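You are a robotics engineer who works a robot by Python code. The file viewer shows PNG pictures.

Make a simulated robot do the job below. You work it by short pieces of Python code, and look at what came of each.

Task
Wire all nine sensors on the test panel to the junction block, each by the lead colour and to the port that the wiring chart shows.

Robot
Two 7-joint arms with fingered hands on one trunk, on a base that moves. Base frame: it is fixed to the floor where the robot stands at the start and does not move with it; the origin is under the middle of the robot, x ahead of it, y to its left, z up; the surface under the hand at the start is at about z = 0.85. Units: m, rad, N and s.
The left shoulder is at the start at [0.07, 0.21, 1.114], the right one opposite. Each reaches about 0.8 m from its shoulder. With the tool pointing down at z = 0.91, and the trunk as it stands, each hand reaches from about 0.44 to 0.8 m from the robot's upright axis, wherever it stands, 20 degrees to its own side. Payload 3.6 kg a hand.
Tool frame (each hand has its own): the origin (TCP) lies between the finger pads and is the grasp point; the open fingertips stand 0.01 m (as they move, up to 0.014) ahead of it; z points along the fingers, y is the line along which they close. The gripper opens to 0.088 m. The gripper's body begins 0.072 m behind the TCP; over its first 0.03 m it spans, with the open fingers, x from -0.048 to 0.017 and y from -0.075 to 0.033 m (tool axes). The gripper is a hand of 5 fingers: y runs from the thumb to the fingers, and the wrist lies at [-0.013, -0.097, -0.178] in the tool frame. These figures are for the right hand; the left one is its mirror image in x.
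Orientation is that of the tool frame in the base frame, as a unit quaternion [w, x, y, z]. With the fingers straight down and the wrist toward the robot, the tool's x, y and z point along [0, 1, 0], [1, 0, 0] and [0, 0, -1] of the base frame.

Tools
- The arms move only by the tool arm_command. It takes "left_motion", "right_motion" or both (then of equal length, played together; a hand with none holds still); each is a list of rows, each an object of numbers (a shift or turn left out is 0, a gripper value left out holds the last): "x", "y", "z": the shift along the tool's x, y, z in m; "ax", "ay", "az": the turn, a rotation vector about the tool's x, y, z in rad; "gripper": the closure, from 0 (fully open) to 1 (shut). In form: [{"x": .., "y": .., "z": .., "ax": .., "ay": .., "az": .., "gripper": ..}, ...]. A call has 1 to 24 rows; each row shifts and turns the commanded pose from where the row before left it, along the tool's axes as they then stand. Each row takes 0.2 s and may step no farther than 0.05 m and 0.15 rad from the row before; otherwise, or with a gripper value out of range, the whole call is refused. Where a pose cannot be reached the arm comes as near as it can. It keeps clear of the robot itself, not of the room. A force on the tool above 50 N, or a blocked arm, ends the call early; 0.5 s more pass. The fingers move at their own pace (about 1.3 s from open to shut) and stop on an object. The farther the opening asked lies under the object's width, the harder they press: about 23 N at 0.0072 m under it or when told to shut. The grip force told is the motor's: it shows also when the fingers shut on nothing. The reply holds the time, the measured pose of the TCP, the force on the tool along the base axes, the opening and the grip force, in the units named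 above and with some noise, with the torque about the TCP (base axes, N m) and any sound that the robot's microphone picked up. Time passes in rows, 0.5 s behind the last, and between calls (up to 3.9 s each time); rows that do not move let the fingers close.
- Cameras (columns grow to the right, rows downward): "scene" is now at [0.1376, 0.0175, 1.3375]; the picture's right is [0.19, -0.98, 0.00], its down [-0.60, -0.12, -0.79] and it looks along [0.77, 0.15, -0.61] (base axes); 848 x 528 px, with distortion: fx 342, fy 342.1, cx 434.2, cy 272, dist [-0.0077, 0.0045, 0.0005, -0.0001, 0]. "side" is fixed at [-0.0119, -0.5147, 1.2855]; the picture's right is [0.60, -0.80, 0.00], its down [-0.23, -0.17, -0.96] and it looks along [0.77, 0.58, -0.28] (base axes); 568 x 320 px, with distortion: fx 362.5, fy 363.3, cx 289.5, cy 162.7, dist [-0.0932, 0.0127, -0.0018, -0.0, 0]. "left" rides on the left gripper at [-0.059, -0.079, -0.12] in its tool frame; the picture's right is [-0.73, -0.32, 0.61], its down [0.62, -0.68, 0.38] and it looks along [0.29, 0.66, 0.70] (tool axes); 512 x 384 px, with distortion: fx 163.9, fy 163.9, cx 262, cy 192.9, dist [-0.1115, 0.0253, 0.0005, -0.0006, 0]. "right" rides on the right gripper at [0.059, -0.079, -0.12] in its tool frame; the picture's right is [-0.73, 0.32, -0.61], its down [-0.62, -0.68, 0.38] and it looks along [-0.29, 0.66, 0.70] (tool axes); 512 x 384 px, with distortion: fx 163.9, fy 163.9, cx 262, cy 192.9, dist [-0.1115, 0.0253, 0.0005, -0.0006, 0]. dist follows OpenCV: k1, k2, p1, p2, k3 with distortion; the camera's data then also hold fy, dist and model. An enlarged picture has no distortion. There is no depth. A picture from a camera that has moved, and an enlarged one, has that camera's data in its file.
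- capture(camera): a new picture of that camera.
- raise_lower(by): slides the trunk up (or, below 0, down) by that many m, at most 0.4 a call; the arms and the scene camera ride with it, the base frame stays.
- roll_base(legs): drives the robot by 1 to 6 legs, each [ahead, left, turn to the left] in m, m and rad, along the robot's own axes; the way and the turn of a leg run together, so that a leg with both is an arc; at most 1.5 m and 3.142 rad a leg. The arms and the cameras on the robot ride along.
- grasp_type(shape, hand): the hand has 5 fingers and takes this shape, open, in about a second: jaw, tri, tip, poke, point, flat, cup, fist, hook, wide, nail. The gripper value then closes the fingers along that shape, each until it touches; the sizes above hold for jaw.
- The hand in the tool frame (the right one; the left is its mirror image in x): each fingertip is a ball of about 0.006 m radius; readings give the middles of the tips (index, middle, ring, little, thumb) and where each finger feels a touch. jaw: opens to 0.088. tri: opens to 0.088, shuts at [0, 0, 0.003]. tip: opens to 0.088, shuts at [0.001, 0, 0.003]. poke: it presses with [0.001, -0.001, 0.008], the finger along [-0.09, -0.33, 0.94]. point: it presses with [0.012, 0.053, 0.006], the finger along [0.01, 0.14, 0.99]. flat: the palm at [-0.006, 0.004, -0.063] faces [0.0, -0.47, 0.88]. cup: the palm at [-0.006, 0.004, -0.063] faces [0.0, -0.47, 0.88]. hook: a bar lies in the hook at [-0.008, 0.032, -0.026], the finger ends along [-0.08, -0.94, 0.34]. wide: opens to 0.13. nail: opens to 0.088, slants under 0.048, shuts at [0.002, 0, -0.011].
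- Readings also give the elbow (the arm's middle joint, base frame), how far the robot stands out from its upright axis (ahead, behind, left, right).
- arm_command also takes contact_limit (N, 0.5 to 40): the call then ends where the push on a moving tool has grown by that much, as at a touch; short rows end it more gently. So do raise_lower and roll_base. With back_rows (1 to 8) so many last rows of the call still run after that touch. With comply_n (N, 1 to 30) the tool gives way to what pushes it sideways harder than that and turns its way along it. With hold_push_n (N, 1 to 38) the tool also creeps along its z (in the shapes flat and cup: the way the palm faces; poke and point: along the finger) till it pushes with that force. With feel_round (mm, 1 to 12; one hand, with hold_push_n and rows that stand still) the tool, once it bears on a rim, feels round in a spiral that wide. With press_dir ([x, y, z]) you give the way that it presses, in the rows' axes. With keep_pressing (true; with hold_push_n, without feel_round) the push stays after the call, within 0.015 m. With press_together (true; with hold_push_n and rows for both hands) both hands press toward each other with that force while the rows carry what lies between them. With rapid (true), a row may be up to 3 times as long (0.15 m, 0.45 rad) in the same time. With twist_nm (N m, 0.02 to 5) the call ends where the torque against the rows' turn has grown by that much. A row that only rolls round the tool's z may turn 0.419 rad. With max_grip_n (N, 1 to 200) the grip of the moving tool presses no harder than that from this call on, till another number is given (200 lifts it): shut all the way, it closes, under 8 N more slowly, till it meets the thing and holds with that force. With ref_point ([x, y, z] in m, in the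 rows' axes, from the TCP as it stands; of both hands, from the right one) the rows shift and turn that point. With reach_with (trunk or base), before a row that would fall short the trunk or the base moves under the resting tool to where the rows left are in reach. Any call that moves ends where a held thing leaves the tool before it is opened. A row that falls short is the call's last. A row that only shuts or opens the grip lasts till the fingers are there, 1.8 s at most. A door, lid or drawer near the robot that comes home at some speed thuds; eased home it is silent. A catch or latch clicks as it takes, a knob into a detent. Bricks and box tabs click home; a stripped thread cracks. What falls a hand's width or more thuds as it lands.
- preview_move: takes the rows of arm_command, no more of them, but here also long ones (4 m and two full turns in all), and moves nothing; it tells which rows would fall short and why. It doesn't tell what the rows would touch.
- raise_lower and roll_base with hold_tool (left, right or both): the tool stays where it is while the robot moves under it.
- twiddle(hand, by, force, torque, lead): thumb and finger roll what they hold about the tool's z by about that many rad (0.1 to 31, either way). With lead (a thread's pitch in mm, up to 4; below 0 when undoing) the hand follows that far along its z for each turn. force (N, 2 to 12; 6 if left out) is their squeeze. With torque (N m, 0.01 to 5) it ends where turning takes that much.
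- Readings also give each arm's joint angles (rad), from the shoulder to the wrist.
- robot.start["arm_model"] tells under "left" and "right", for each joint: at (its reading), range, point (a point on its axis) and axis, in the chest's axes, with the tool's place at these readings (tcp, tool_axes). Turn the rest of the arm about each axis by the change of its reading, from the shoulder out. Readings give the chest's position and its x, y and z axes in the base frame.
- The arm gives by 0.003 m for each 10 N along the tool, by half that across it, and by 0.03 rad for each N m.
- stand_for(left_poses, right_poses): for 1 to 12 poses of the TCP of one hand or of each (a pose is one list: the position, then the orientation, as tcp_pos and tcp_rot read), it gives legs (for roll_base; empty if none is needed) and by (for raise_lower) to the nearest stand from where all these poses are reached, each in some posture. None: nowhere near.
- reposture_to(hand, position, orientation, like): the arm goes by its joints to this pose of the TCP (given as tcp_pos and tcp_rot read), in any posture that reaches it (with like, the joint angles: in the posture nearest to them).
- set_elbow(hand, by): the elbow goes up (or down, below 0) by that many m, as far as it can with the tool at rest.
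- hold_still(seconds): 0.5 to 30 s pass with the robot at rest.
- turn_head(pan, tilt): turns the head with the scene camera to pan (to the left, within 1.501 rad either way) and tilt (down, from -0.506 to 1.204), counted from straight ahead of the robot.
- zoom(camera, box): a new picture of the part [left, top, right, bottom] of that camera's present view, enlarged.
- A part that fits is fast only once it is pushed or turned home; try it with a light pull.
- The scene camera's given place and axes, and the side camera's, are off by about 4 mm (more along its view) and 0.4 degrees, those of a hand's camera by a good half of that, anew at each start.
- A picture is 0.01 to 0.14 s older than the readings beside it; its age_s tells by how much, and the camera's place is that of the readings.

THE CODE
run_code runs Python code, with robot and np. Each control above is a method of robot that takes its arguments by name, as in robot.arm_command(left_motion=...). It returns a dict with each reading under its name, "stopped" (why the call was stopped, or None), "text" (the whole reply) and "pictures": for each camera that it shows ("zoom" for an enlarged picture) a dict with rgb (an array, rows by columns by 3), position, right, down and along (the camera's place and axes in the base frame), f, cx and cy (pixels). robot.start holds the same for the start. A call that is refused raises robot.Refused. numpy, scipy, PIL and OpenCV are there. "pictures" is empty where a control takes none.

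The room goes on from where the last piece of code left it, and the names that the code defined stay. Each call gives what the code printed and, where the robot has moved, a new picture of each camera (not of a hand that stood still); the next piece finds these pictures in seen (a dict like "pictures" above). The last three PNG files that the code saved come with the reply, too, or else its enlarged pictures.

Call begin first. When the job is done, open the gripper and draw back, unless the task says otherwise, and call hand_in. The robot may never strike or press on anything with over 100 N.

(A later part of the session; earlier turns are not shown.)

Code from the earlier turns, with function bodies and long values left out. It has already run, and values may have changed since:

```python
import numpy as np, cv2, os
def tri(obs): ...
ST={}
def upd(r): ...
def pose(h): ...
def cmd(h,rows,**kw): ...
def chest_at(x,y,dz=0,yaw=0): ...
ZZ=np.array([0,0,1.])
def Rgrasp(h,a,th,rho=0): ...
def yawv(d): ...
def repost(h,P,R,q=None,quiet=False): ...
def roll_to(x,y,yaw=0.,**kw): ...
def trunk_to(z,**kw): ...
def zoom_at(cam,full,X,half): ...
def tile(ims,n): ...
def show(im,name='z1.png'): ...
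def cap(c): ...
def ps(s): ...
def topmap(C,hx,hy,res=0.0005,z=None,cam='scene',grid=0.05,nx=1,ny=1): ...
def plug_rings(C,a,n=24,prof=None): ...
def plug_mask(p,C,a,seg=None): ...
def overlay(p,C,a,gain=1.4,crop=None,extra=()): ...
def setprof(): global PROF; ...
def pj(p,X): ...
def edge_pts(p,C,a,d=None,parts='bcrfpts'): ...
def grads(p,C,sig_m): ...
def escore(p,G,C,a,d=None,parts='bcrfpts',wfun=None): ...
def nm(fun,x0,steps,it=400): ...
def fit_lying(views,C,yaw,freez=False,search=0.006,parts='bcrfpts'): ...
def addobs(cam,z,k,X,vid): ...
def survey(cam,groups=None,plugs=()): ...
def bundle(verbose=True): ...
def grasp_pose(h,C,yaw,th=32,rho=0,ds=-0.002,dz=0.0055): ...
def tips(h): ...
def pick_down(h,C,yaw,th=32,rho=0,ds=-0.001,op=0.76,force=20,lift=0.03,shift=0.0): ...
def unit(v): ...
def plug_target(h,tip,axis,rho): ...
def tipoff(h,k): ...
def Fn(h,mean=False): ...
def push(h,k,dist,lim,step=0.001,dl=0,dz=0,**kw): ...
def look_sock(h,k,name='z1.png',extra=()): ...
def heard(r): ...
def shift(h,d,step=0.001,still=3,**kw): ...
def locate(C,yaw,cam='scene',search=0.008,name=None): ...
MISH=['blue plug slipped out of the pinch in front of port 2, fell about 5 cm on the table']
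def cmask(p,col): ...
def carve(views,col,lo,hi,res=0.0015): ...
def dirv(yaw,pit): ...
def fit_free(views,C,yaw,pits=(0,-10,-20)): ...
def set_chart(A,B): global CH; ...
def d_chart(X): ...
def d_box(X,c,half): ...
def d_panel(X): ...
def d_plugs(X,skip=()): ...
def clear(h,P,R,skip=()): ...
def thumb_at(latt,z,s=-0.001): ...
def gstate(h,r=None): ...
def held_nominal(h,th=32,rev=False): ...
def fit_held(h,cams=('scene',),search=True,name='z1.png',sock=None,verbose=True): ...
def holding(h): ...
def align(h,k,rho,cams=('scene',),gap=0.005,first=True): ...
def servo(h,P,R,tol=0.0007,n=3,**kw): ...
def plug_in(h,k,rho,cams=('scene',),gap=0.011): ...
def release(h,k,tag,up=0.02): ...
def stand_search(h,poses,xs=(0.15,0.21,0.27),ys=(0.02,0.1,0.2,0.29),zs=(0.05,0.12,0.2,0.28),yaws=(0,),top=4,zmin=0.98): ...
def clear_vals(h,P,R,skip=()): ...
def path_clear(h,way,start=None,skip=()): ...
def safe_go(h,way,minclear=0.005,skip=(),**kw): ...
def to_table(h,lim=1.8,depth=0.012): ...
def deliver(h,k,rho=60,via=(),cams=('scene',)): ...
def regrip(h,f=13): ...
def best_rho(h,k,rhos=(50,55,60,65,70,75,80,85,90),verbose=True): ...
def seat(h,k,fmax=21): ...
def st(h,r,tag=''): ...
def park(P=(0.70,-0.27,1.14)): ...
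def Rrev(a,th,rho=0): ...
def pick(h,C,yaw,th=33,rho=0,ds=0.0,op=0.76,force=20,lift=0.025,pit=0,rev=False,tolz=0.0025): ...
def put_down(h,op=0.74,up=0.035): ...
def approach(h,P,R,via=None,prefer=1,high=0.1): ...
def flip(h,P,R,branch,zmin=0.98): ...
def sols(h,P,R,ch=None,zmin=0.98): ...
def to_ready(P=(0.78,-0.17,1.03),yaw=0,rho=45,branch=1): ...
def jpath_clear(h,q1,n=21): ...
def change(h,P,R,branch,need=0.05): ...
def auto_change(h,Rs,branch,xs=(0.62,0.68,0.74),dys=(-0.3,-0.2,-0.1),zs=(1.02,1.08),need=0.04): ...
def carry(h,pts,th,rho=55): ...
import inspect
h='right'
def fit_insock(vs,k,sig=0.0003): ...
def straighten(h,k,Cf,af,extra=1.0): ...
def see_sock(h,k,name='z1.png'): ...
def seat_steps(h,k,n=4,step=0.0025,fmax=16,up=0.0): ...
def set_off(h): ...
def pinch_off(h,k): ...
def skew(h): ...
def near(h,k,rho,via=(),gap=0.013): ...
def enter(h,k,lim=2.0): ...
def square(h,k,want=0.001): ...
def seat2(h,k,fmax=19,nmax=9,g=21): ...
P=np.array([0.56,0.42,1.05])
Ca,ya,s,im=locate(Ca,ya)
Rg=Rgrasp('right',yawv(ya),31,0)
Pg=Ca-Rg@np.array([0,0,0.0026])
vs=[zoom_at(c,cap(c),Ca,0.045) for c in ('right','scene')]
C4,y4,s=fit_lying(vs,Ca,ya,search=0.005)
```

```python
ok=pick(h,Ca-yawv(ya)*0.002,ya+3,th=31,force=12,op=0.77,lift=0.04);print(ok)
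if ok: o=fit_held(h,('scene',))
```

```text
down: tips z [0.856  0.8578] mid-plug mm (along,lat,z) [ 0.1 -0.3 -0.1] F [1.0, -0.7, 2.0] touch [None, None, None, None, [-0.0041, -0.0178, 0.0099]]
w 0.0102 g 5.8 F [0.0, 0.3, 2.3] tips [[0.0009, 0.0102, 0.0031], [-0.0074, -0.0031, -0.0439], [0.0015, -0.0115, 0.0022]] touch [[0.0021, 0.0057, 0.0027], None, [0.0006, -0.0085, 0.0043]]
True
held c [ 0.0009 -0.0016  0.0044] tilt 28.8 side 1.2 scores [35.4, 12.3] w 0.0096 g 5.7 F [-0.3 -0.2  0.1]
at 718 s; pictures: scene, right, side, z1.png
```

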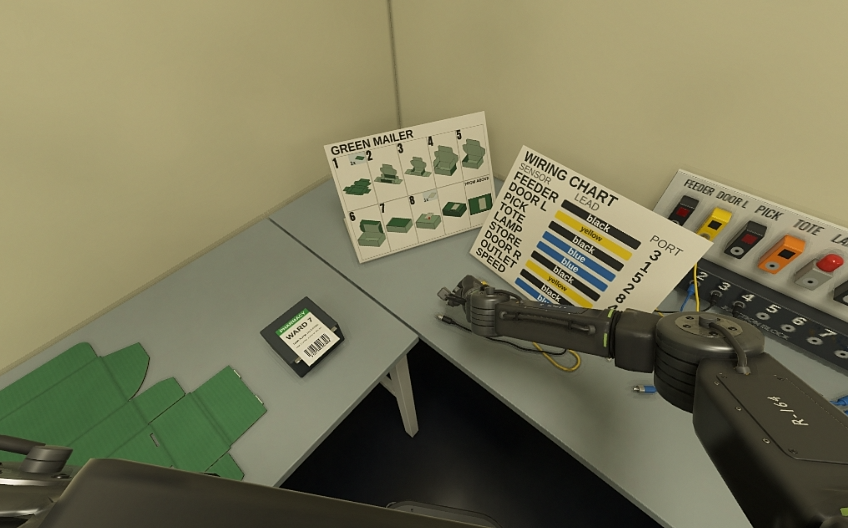

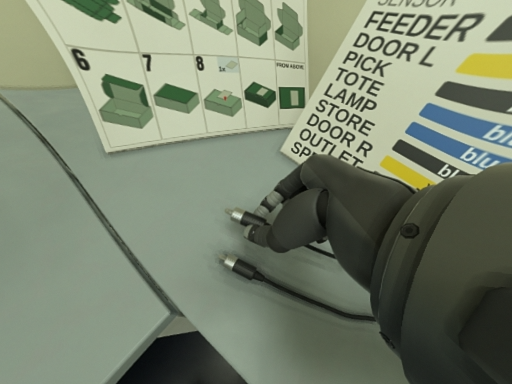

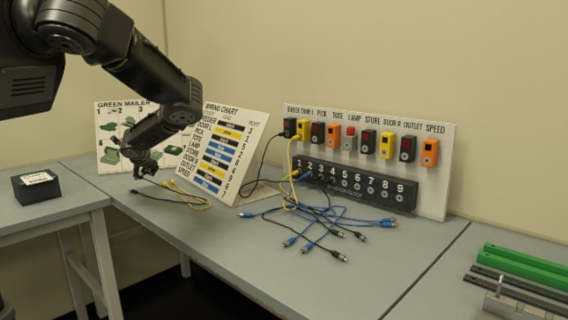

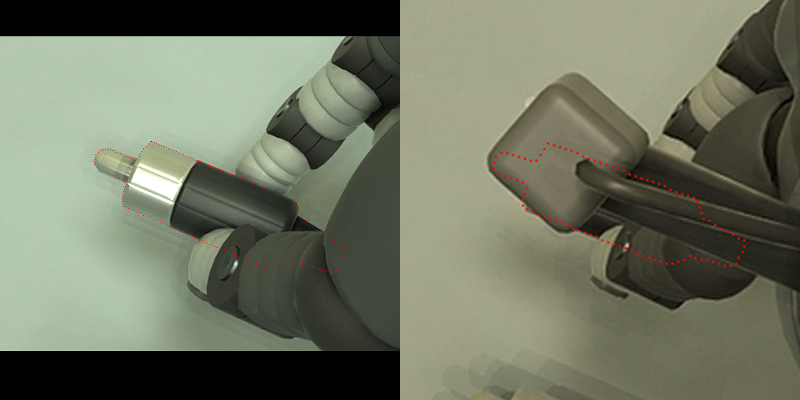

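```python
ok=carry(h,[((0.595,0.51,0.97),95,15),((0.60,0.40,1.04),68,15)],30,0);print(ok)
if ok:
    r=roll_to(0.10,0.27,0.0);st(h,r)
    upd(robot.turn_head(pan=-0.15,tilt=0.85))
    print(pose(h),ST['right_joint angles'])
```

```text
[0.594 0.511 0.97 ] F [-1.2, 0.5, 0.4] w 0.0076 g 5.6  []
 [0.602 0.4   1.041] F [0.3, 0.3, -0.4] w 0.0091 g 5.6  []
True
base [ 0.0942  0.272  -0.005 ] chest [0.1, 0.2713, 1.3469] None
 [0.6   0.157 1.04 ] F [0.0, 0.6, 0.3] w 0.0092 g 5.9  []
(array([0.6006, 0.1571, 1.0396]), array([[ 0.5248,  0.6684,  0.527 ],
       [ 0.4772, -0.7437,  0.4681],
       [ 0.7049,  0.0058, -0.7093]])) [0.705, 0.773, -1.293, 2.152, -0.084, -1.417, 2.463]
at 727 s; pictures: scene, right, left, side
```

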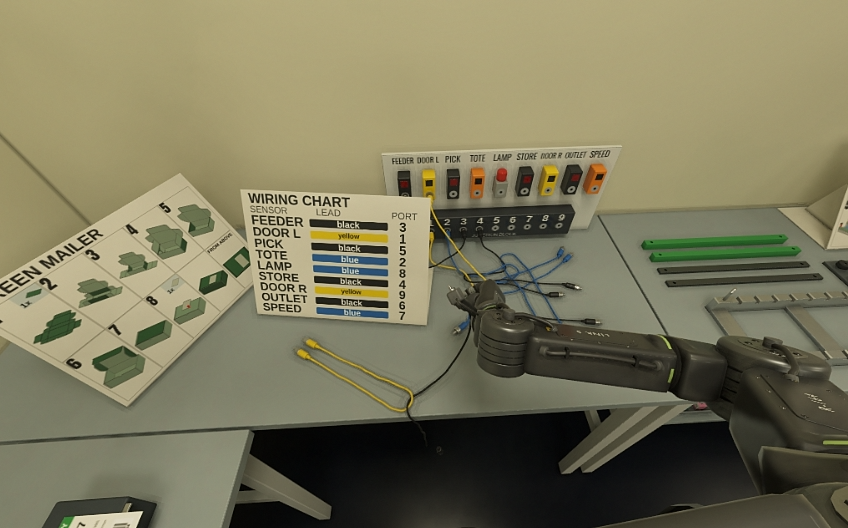

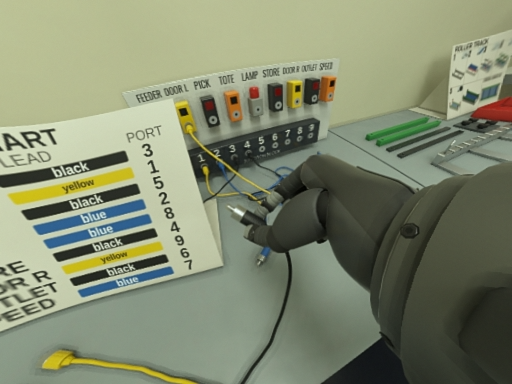

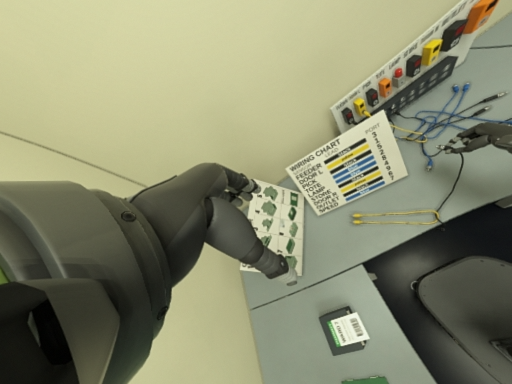

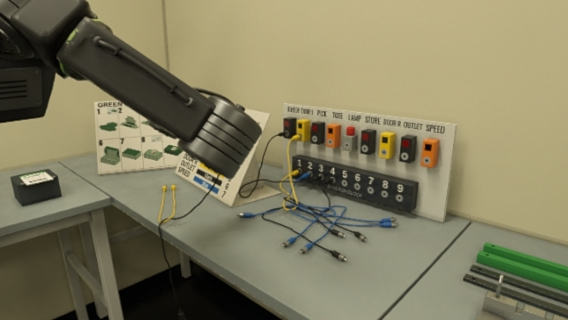

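```python
MISH.append("other end of a black lead (KB) slid over the table's front edge and dangled while I held the first end")
z=robot.zoom(camera='scene',box=[350,340,500,470])['pictures']['zoom'];show(np.clip(z['rgb'].astype(float)*1.5,0,255).astype(np.uint8),'z1.png')
z2=robot.zoom(camera='side',box=[120,170,260,320])['pictures']['zoom'];show(np.clip(z2['rgb'].astype(float)*1.8,0,255).astype(np.uint8),'z2.png')
im=topmap([0.58,0.30],0.17,0.25,res=0.0006,nx=2,ny=2);show(im,'z3.png')
```

```text
at 734 s; pictures: z1.png, z2.png, z3.png
```

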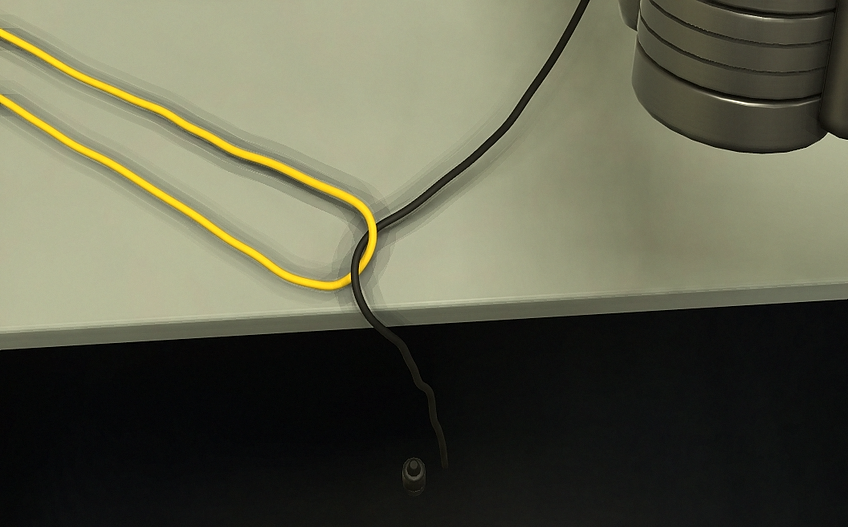

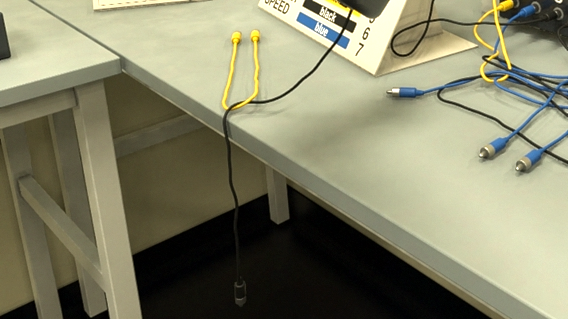

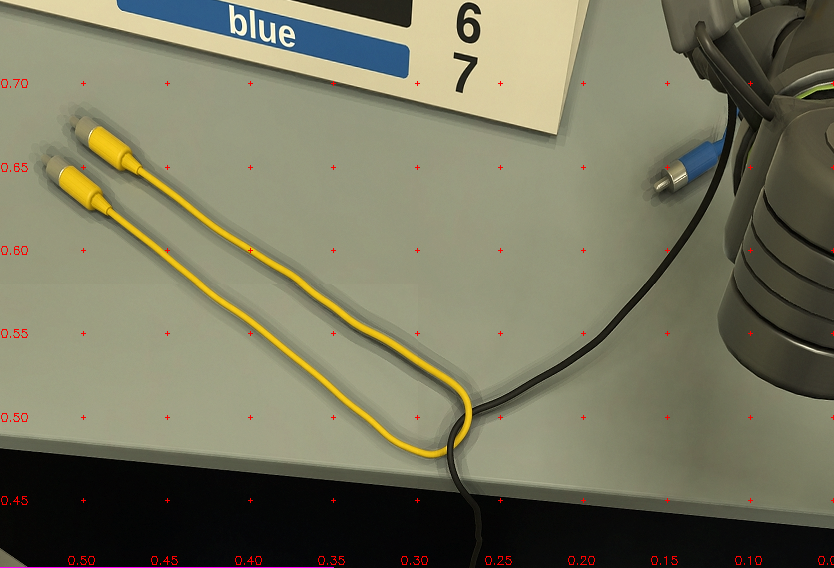

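```python
r=cmd(h,[{},{},{}],max_grip_n=15);gstate(h,r)
for P,yw,rho in (((0.64,0.08,1.05),10,40),((0.68,0.0,1.06),-25,65),((0.72,-0.1,1.07),-45,75),((0.78,-0.22,1.07),-45,75)):
    R=Rgrasp(h,dirv(yw,18),30,rho)
    print(P,clear(h,np.array(P),R),'|',ps(sols(h,np.array(P),R)),'||',ps(sols(h,np.array(P),R,chest_at(0.15,0.1,0.2,0))))
```

```text
w 0.0094 g 6.7 F [-0.7, -0.2, -1.4] tips [[0.0012, 0.0099, 0.0038], [-0.0075, -0.0016, -0.0486], [0.0007, -0.0108, 0.0022]] touch [[0.001, 0.0063, 0.0032], None, [0.0014, -0.0064, 0.0025]]
(0.64, 0.08, 1.05) chart 0.195(8) panel 0.288(8) plugs 0.270(8) table 0.168(10) | [ 0.5  0.9 -0.8  2.   0.5 -1.1  2.6] m0.29 psi65 | [ 0.9  1.  -1.3  2.  -2.6  1.  -0.2] m0.23 psi85 || [ 1.8  0.4 -2.3  2.1  0.6 -1.1 -2.4] m0.28 psi119 | [ 1.8  0.4 -2.3  2.1 -2.6  1.1  0.8] m0.28 psi119
(0.68, 0.0, 1.06) chart 0.221(10) panel 0.260(8) plugs 0.256(8) table 0.169(10) | [ 1.4  1.1 -1.9  1.9  0.4 -0.7 -2.4] m0.57 psi105 | [ 0.4  1.  -0.7  1.9 -2.7  0.9  0.1] m0.20 psi70 || [ 1.7  0.6 -2.2  2.1  0.4 -1.1 -1.9] m0.28 psi115 | [ 1.8  0.5 -2.4  2.1 -2.8  1.1  1.4] m0.11 psi125
(0.72, -0.1, 1.07) chart 0.278(10) panel 0.218(8) plugs 0.254(10) table 0.176(10) | [ 1.3  1.1 -1.8  1.7  0.3 -0.6 -2.2] m0.76 psi105 | [ 0.4  1.  -0.6  1.7 -2.7  0.8  0.3] m0.15 psi70 || [ 1.7  0.8 -2.3  2.1  0.3 -1.1 -1.7] m0.30 psi115 | [ 1.9  0.6 -2.5  2.1 -2.9  1.   1.7] m0.01 psi130
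(0.78, -0.22, 1.07) chart 0.380(5) panel 0.146(8) plugs 0.289(10) table 0.176(10) | [ 1.5  1.  -2.2  1.1  0.8 -0.1 -2.4] m0.33 psi125 | [ 1.1  1.  -1.5  1.1 -2.   0.3 -0. ] m0.85 psi100 || [ 1.3  1.1 -1.8  1.8  0.4 -0.8 -2.2] m0.64 psi100 | [ 0.8  1.  -1.   1.8 -2.7  0.9  0.6] m0.12 psi80
at 739 s; pictures: scene, side
```

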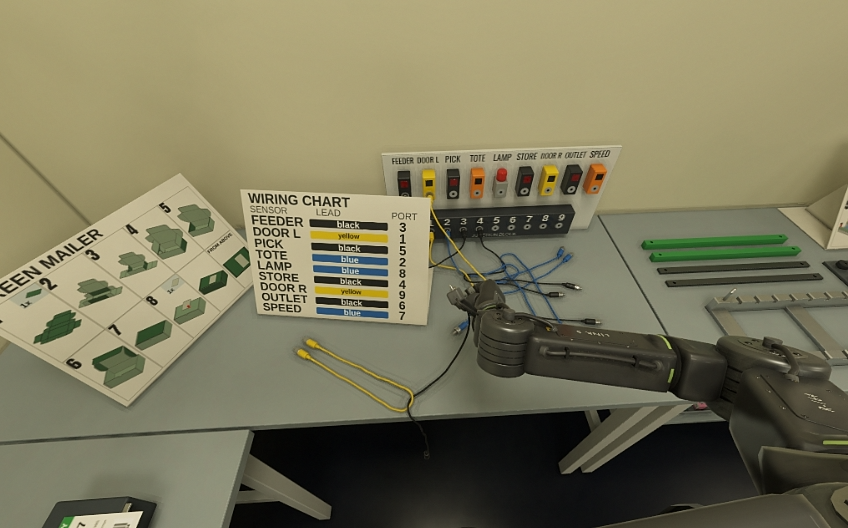

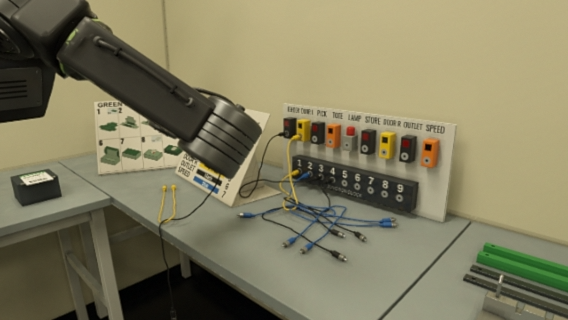

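```python
out=[]
for P in ((0.68,0.08,1.05),(0.72,0.05,1.05),(0.76,0.03,1.05),(0.80,0.0,1.05)):
  for yw in (-10,5,20):
    for pit in (0,15):
      for rho in (50,65,80):
        R=Rgrasp(h,dirv(yw,pit),30,rho);s=sols(h,np.array(P),R)
        if s[0] is None or s[1] is None or s[0][0][6]<0: continue
        out.append((abs(s[0][0][5])+abs(s[1][0][5])-0.5*min(s[0][1],s[1][1]),P,yw,pit,rho,ps(s),clear(h,np.array(P),R)))
out.sort(key=lambda o:o[0])
for o in out[:8]: print(o)
```

```text
(np.float64(0.16637169719327605), (0.76, 0.03, 1.05), -10, 15, 80, '[ 1.2  0.9 -1.7  1.3  2.  -0.2  2.1] m0.85 psi100 | [ 1.   0.9 -1.4  1.3 -1.4  0.3 -0.9] m1.07 psi90', 'chart 0.166(10) panel 0.171(8) plugs 0.165(8) table 0.155(9)')
(np.float64(0.4836367788096231), (0.68, 0.08, 1.05), 5, 15, 80, '[ 0.8  1.  -1.2  1.6  1.8 -0.5  2. ] m0.93 psi85 | [ 0.8  1.  -1.2  1.6 -1.4  0.5 -1.1] m0.93 psi85', 'chart 0.159(9) panel 0.247(8) plugs 0.221(8) table 0.155(9)')
(np.float64(0.5284838254049076), (0.76, 0.03, 1.05), 5, 15, 65, '[ 1.2  0.9 -1.6  1.3  1.8 -0.5  2. ] m0.92 psi95 | [ 1.2  0.9 -1.6  1.3 -1.4  0.5 -1.1] m0.92 psi95', 'chart 0.177(7) panel 0.164(8) plugs 0.167(8) table 0.161(10)')
(np.float64(0.5606136236764414), (0.72, 0.05, 1.05), -10, 0, 80, '[ 1.5  0.9 -2.   1.5  2.  -0.3  2.4] m0.58 psi110 | [ 1.2  1.  -1.6  1.5 -1.4  0.5 -0.6] m0.90 psi95', 'chart 0.166(10) panel 0.220(8) plugs 0.201(8) table 0.160(9)')
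(np.float64(0.6072596425702383), (0.68, 0.08, 1.05), 20, 15, 65, '[ 1.2  1.  -1.5  1.6  1.8 -0.5  1.9] m0.89 psi95 | [ 1.2  1.  -1.5  1.6 -1.3  0.5 -1.3] m0.89 psi95', 'chart 0.162(8) panel 0.238(8) plugs 0.218(8) table 0.161(10)')
(np.float64(0.623242930749904), (0.72, 0.05, 1.05), 20, 15, 50, '[ 1.3  0.9 -1.7  1.5  1.4 -0.5  2.2] m0.84 psi100 | [ 1.3  0.9 -1.7  1.5 -1.7  0.5 -1. ] m0.84 psi100', 'chart 0.172(7) panel 0.196(8) plugs 0.194(8) table 0.167(10)')
(np.float64(0.62825683087564), (0.72, 0.05, 1.05), 5, 15, 80, '[ 0.9  0.9 -1.2  1.3  2.  -0.6  1.7] m0.83 psi85 | [ 1.1  0.9 -1.5  1.3 -0.9  0.5 -1.5] m0.94 psi95', 'chart 0.170(10) panel 0.204(8) plugs 0.187(8) table 0.155(9)')
(np.float64(0.6614124413178291), (0.76, 0.03, 1.05), 20, 15, 50, '[ 1.3  0.8 -1.7  1.2  1.7 -0.5  1.9] m0.86 psi100 | [ 1.3  0.8 -1.7  1.2 -1.4  0.5 -1.3] m0.86 psi100', 'chart 0.173(7) panel 0.155(8) plugs 0.169(8) table 0.167(10)')
at 739 s; pictures: none, as the robot has not moved
```

```python
ok=carry(h,[((0.65,0.11,1.05),20,15)],30,50) and carry(h,[((0.70,0.075,1.05),5,15)],30,70) and carry(h,[((0.76,0.03,1.05),-10,15)],30,80)
print(ok,ST['right_joint angles'])
o=fit_held(h,('scene',))
```

```text
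[0.648 0.109 1.052] F [0.5, 0.5, -0.2] w 0.0105 g 6.9  []
 [0.7   0.075 1.05 ] F [-0.6, -1.0, 0.3] w 0.0096 g 6.6  []
 [0.762 0.031 1.049] F [-1.0, -0.4, -0.1] w 0.0081 g 6.9  []
True [0.717, 0.806, -0.86, 1.325, 1.463, -0.571, 2.22]
held c [ 0.0004 -0.0027  0.0029] tilt 6.6 side 3.2 scores [23.0, 41.3] w 0.0095 g 6.7 F [ 0.  -0.2 -0.3]
at 748 s; pictures: scene, right, side, z1.png
```

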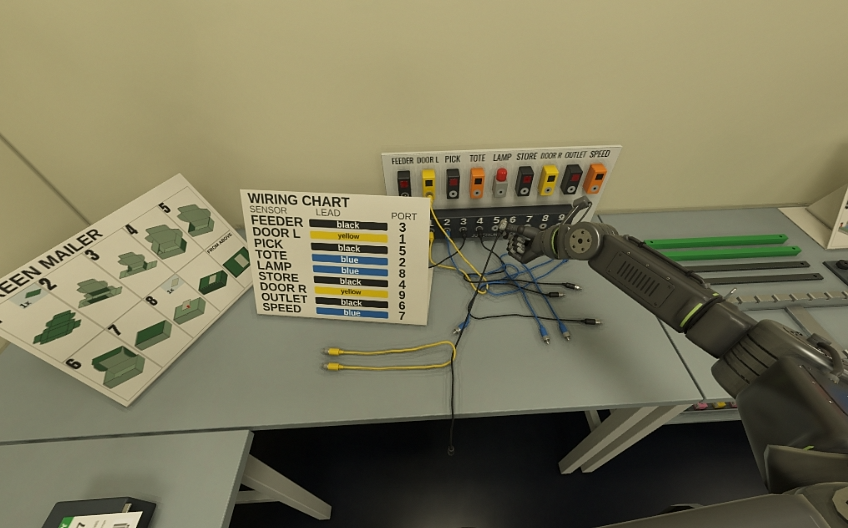

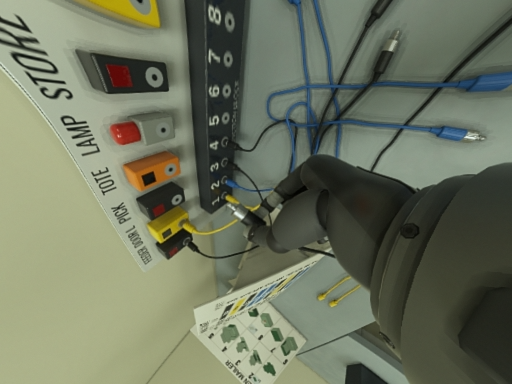

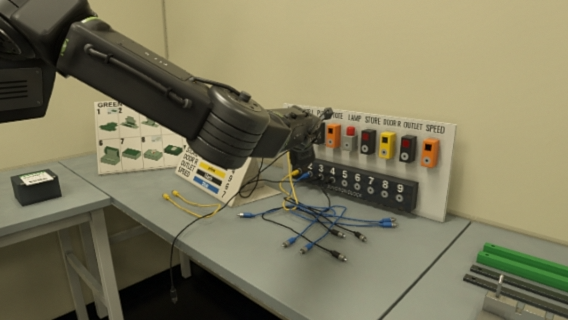

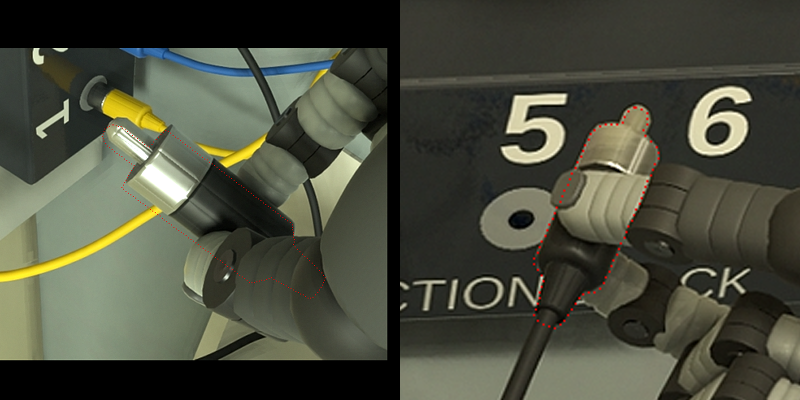

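```python
for P,yw,pit,rho in (((0.76,0.03,1.05),-20,25,80),((0.76,0.04,1.15),-25,35,80),((0.76,0.05,1.28),-25,45,80),((0.76,0.07,1.42),-25,55,80)):
  for th in (10,30):
    R=Rgrasp(h,dirv(yw,pit),th,rho)
    print(P,th,clear(h,np.array(P),R),'|',ps(sols(h,np.array(P),R)))
print(pose('left')[0])
```

```text
(0.76, 0.03, 1.05) 10 chart 0.175(10) panel 0.163(8) plugs 0.163(8) table 0.155(10) | [ 1.   0.9 -1.4  1.3  1.9 -0.4  1.9] m0.98 psi90 | [ 1.1  0.9 -1.5  1.3 -1.1  0.4 -1.3] m1.02 psi95
(0.76, 0.03, 1.05) 30 chart 0.159(10) panel 0.172(8) plugs 0.165(8) table 0.150(10) | [ 1.1  0.9 -1.7  1.5 -0.  -0.2 -2.2] m0.81 psi100 | [ 0.5  0.7 -0.7  1.5 -2.3  0.5 -0.5] m0.56 psi59
(0.76, 0.04, 1.15) 10 chart 0.171(10) panel 0.170(8) plugs 0.226(9) table 0.251(10) | [ 0.7  0.8 -0.6  1.6  1.1 -0.7  2.3] m0.66 psi59 | [ 1.1  1.  -1.3  1.6 -2.   0.4 -0.5] m0.85 psi85
(0.76, 0.04, 1.15) 30 chart 0.155(10) panel 0.175(8) plugs 0.217(10) table 0.244(10) | [ 1.4  1.  -1.8  1.7 -0.1 -0.5 -2.1] m0.80 psi100 | [ 0.6  0.8 -0.7  1.7 -2.8  0.6 -0. ] m0.11 psi59
(0.76, 0.05, 1.28) 10 chart 0.205(10) panel 0.236(9) plugs 0.291(10) table 0.377(10) | [ 0.9  0.9 -0.7  1.7  1.  -0.8  2.5] m0.53 psi59 | [ 1.4  1.1 -1.4  1.7 -2.1  0.6 -0.4] m0.75 psi85
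(0.76, 0.05, 1.28) 30 chart 0.189(10) panel 0.234(9) plugs 0.278(10) table 0.370(10) | [ 1.7  1.  -1.9  1.9  0.1 -0.6 -2.3] m0.65 psi100 | [ 0.8  0.9 -0.7  1.9 -2.8  0.7 -0. ] m0.11 psi59
(0.76, 0.07, 1.42) 10 chart 0.297(10) panel 0.333(9) plugs 0.390(10) table 0.514(10) | [ 1.3  0.9 -0.8  1.7  1.  -1.   2.5] m0.46 psi59 | [ 1.9  1.  -1.7  1.7 -2.   0.6 -0.3] m0.79 psi90
(0.76, 0.07, 1.42) 30 chart 0.283(10) panel 0.327(10) plugs 0.377(10) table 0.506(6) | [ 2.   1.  -1.9  1.9  0.3 -0.7 -2.5] m0.55 psi100 | [ 1.1  0.8 -0.7  1.9 -2.7  0.9 -0.2] m0.18 psi55
[0.4904 0.5874 1.5077]
at 748 s; pictures: none, as the robot has not moved
```

```python
ok=carry(h,[((0.76,0.04,1.15),-25,35),((0.76,0.05,1.28),-25,45),((0.76,0.06,1.36),-25,52),((0.76,0.07,1.42),-25,56)],10,80)
print(ok,ST['right_joint angles'])
```

```text
[0.76  0.041 1.151] F [-0.1, 0.6, -1.0] w 0.009 g 6.6  []
 [0.761 0.05  1.279] F [-0.6, -0.5, 0.3] w 0.009 g 6.5  []
 [0.759 0.061 1.36 ] F [-0.2, 0.3, -0.8] w 0.009 g 6.7  []
 [0.76  0.069 1.421] F [0.2, -0.3, 0.6] w 0.009 g 6.9  []
True [1.255, 0.878, -0.77, 1.747, 0.962, -0.949, 2.512]
at 760 s; pictures: scene, right, side
```

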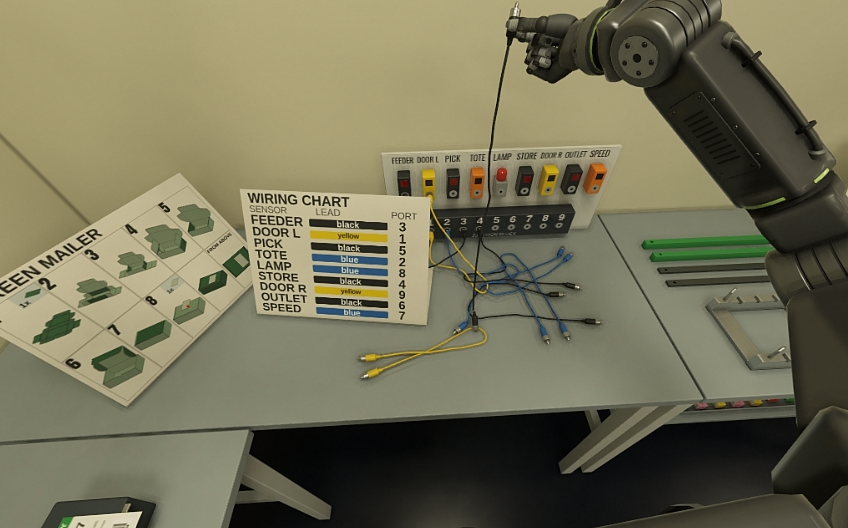

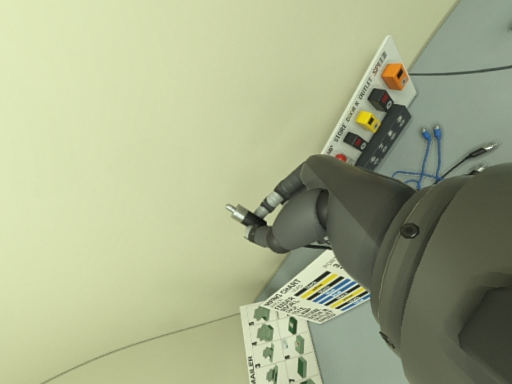

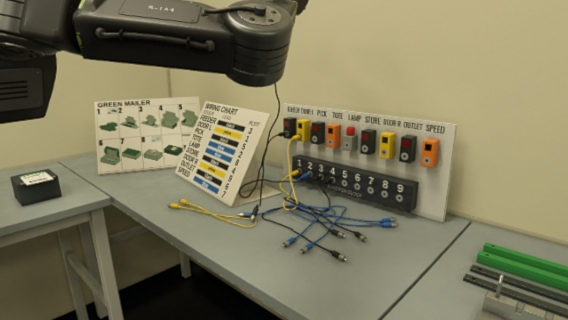

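```python
z=robot.zoom(camera='scene',box=[420,285,530,365])['pictures']['zoom'];show(np.clip(z['rgb'].astype(float)*1.4,0,255).astype(np.uint8),'z1.png')
z2=robot.zoom(camera='side',box=[215,170,305,240])['pictures']['zoom'];show(np.clip(z2['rgb'].astype(float)*1.6,0,255).astype(np.uint8),'z2.png')
o=fit_held(h,('scene',),name='z3.png')
```

```text
held c [0.0015 0.0003 0.003 ] tilt 10.2 side 1.5 scores [39.2, 39.3] w 0.0088 g 6.7 F [-0.1 -0.1 -0. ]
at 761 s; pictures: scene, side, z1.png, z2.png, z3.png
```

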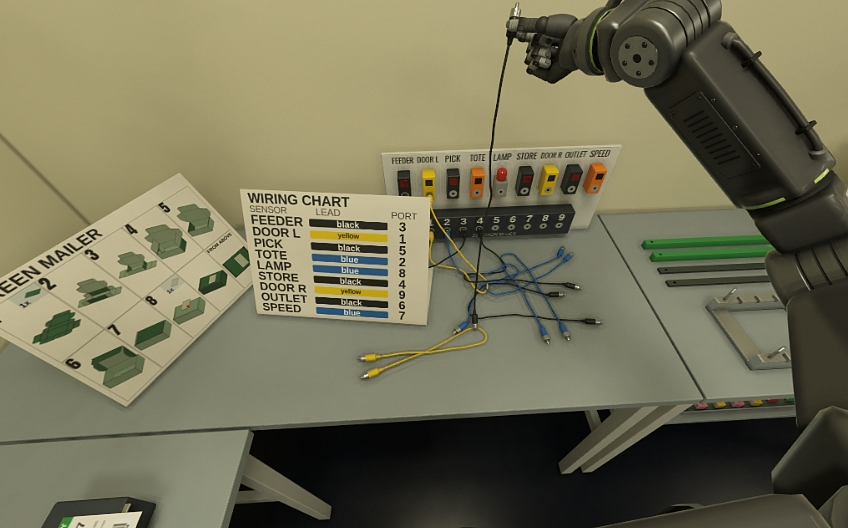

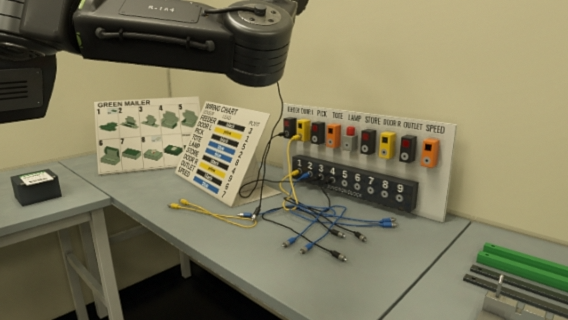

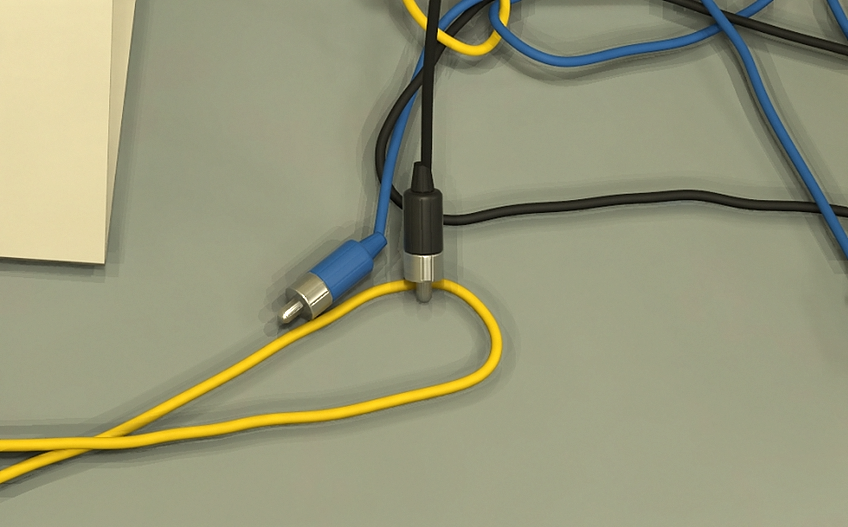

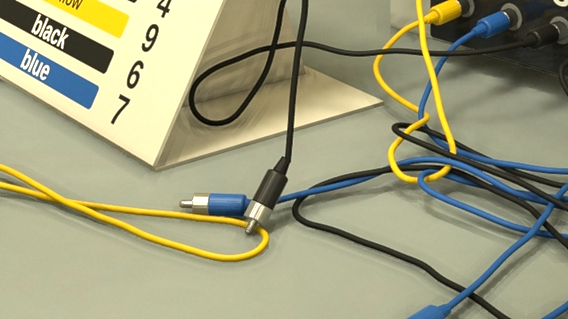

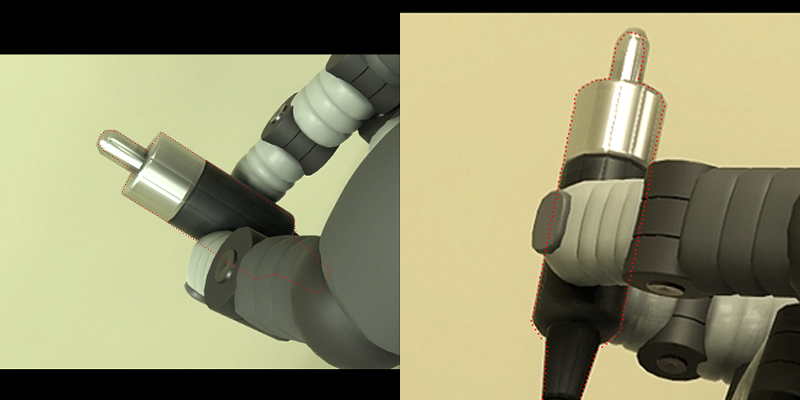

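```python
for P,yw,pit,rho in (((0.75,0.06,1.47),-20,60,80),((0.66,0.02,1.47),-5,65,80),((0.66,0.02,1.40),0,60,75)):
    R=Rgrasp(h,dirv(yw,pit),10,rho);print(P,ps(sols(h,np.array(P),R)))
ok=carry(h,[((0.75,0.06,1.47),-20,60),((0.66,0.02,1.47),-5,65)],10,80)
upd(robot.hold_still(seconds=3));print(ok,ST['right_joint angles'])
```

```text
(0.75, 0.06, 1.47) [ 1.6  1.  -1.1  1.7  1.2 -0.8  2.4] m0.61 psi70 | [ 2.   1.  -1.7  1.7 -1.8  0.5 -0.6] m0.84 psi90
(0.66, 0.02, 1.47) [ 1.4  1.3 -1.   1.8  1.9 -0.7  1.8] m0.70 psi70 | [ 1.4  1.3 -1.   1.8 -1.3  0.7 -1.4] m0.70 psi70
(0.66, 0.02, 1.4) [ 1.1  1.3 -0.7  1.9  1.8 -0.7  1.8] m0.65 psi70 | [ 1.1  1.3 -0.7  1.9 -1.3  0.7 -1.4] m0.65 psi70
 [0.749 0.06  1.47 ] F [-0.8, 0.3, -1.2] w 0.0087 g 7.1  []
 [0.661 0.02  1.468] F [-0.3, 0.3, -1.1] w 0.0078 g 6.4  []
True [1.114, 1.175, -0.529, 1.819, 1.705, -0.824, 1.838]
at 768 s; pictures: scene, right, side
```

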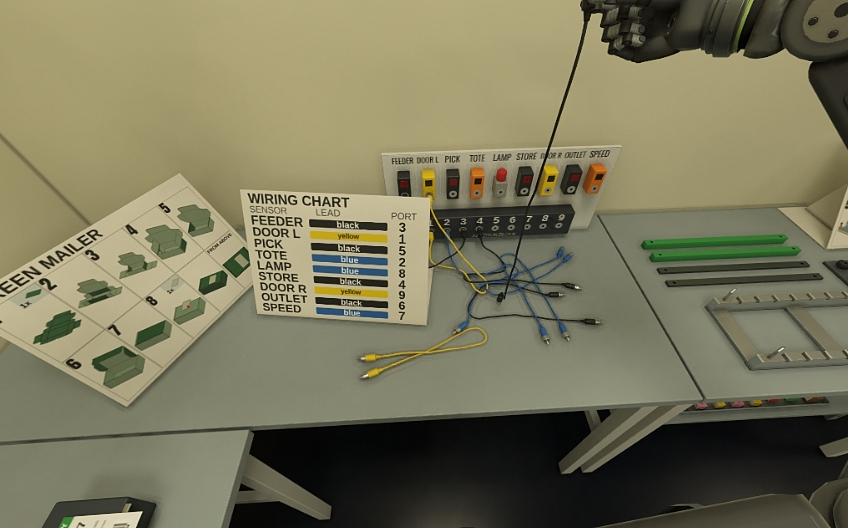

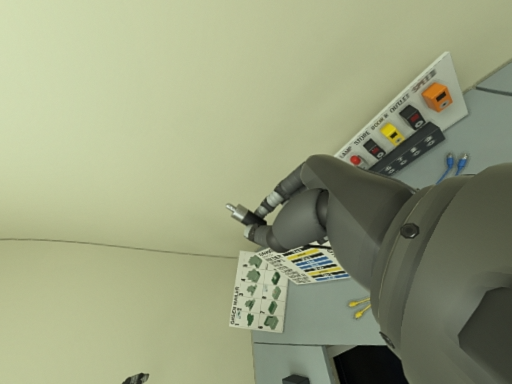

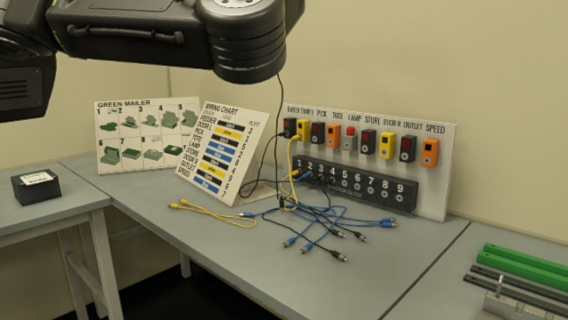

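```python
ims=[]
for i in range(3):
    upd(robot.hold_still(seconds=1.3))
    vs=[zoom_at(c,cap(c),np.array([0.65,0.02,0.91]),0.09) for c in ('scene','side')]
    ims+= [cv2.resize(v['rgb'],(400,int(400*v['rgb'].shape[0]/v['rgb'].shape[1])))[:225] for v in vs]
show(tile([np.clip(i*1.4,0,255).astype(np.uint8) for i in ims],2),'z1.png')
f1,f2=cap('scene'),cap('side')
print(tri([(f1,(500,300)),(f2,(281,205))]))
```

```text
(array([0.682 , 0.037 , 0.9023]), [0.0006546441847104982, 0.000654644184710593])
at 782 s; pictures: scene, side, z1.png
```

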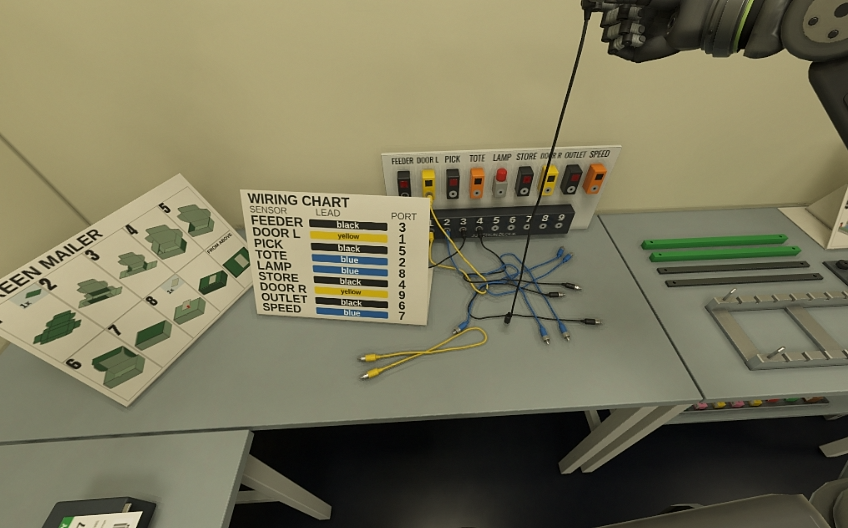

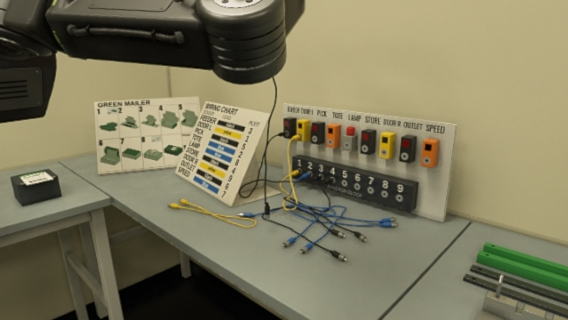

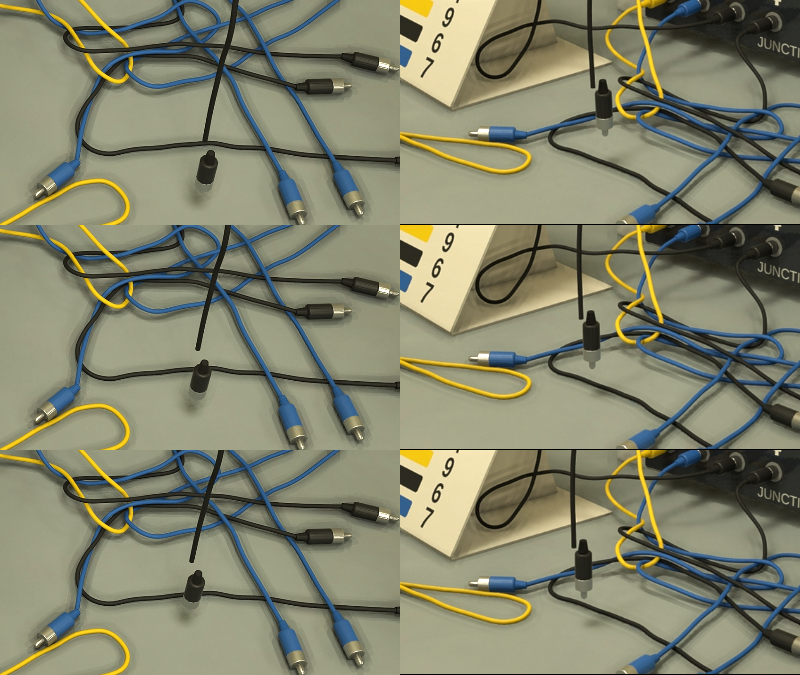

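```python
R=Rgrasp(h,dirv(0,66),10,80)
r=safe_go(h,[(np.array([0.605,0.025,1.468]),R)],step=0.004,quiet=True)
r=safe_go(h,[(np.array([0.605,0.025,1.448]),R)],step=0.004,quiet=True)
upd(robot.hold_still(seconds=2))
r=safe_go(h,[(np.array([0.65,0.02,1.42]),Rgrasp(h,dirv(0,62),10,80)),(np.array([0.70,0.01,1.36]),Rgrasp(h,dirv(0,55),10,75))],step=0.008,quiet=True);st(h,r)
```

```text
[0.7   0.01  1.361] F [0.5, 0.6, -0.2] w 0.0087 g 6.9  []
at 799 s; pictures: scene, right, side
```

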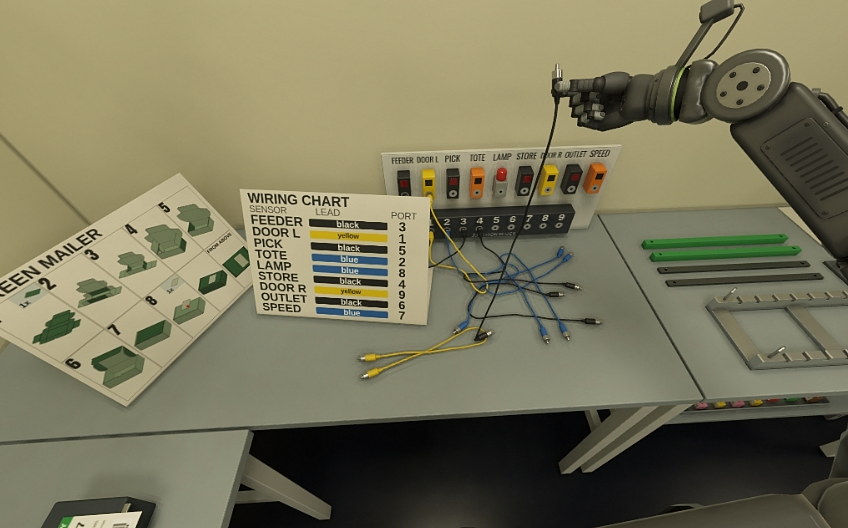

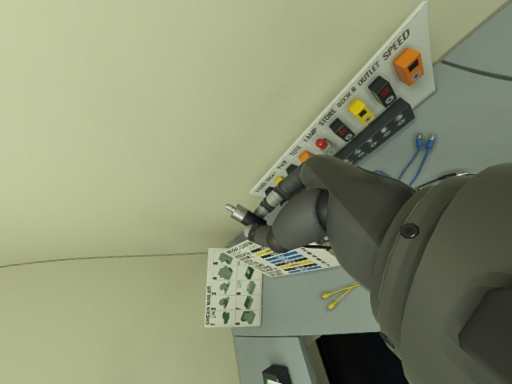

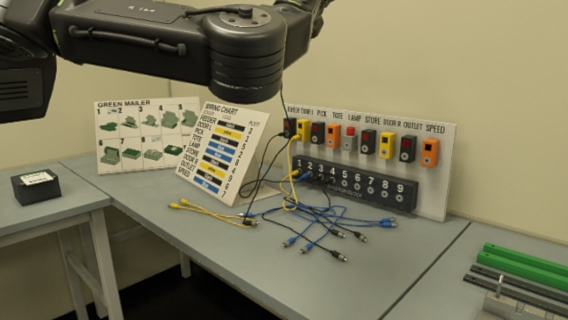

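```python
way=[(np.array([0.65,-0.01,1.425]),Rgrasp(h,dirv(-5,62),10,80)),(np.array([0.645,-0.11,1.425]),Rgrasp(h,dirv(-25,62),10,80))]
r=safe_go(h,way,step=0.008,quiet=True);st(h,r)
z=robot.zoom(camera='scene',box=[440,285,590,385])['pictures']['zoom'];show(np.clip(z['rgb'].astype(float)*1.4,0,255).astype(np.uint8),'z1.png')
```

```text
[ 0.646 -0.109  1.425] F [0.5, 0.4, 0.0] w 0.0087 g 6.6  []
at 805 s; pictures: scene, right, side, z1.png
```

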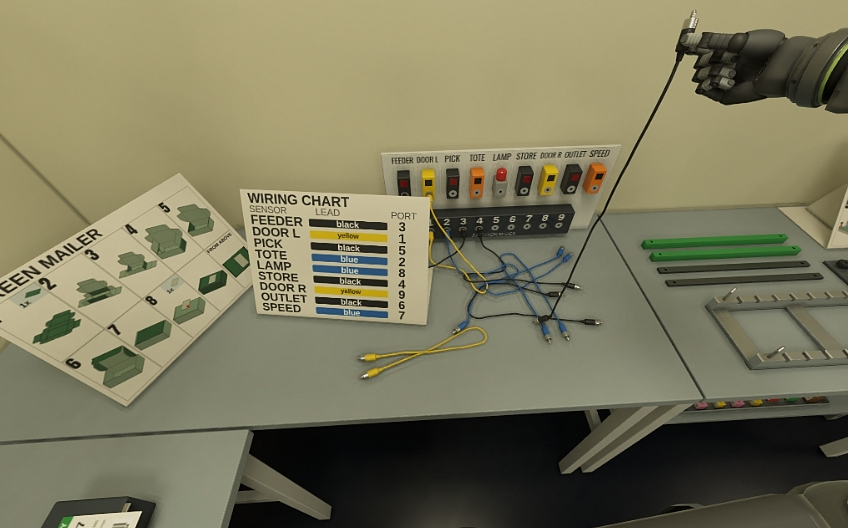

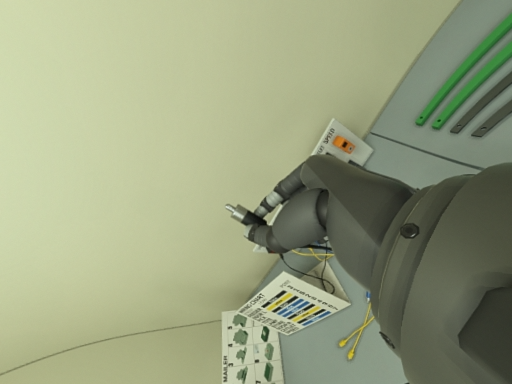

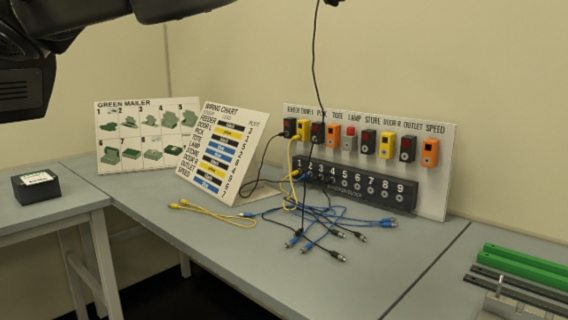

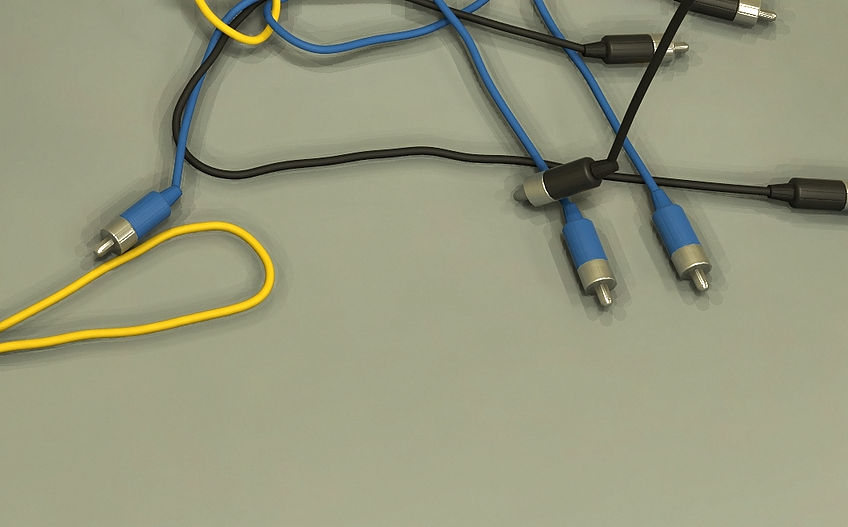

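```python
Rk=Rgrasp(h,dirv(-15,62),10,80)
r=safe_go(h,[(np.array([0.64,-0.075,1.465]),Rk),(np.array([0.615,-0.005,1.465]),Rk)],step=0.004,quiet=True)
upd(robot.hold_still(seconds=1))
r=safe_go(h,[(np.array([0.615,-0.02,1.435]),Rk),(np.array([0.625,-0.06,1.40]),Rk),(np.array([0.64,-0.10,1.36]),Rk)],step=0.005,quiet=True);st(h,r)
z=robot.zoom(camera='scene',box=[440,285,590,385])['pictures']['zoom'];show(np.clip(z['rgb'].astype(float)*1.4,0,255).astype(np.uint8),'z1.png')
```

```text
[ 0.64  -0.102  1.359] F [-0.6, -0.3, -0.6] w 0.0088 g 6.4  []
at 823 s; pictures: scene, right, side, z1.png
```

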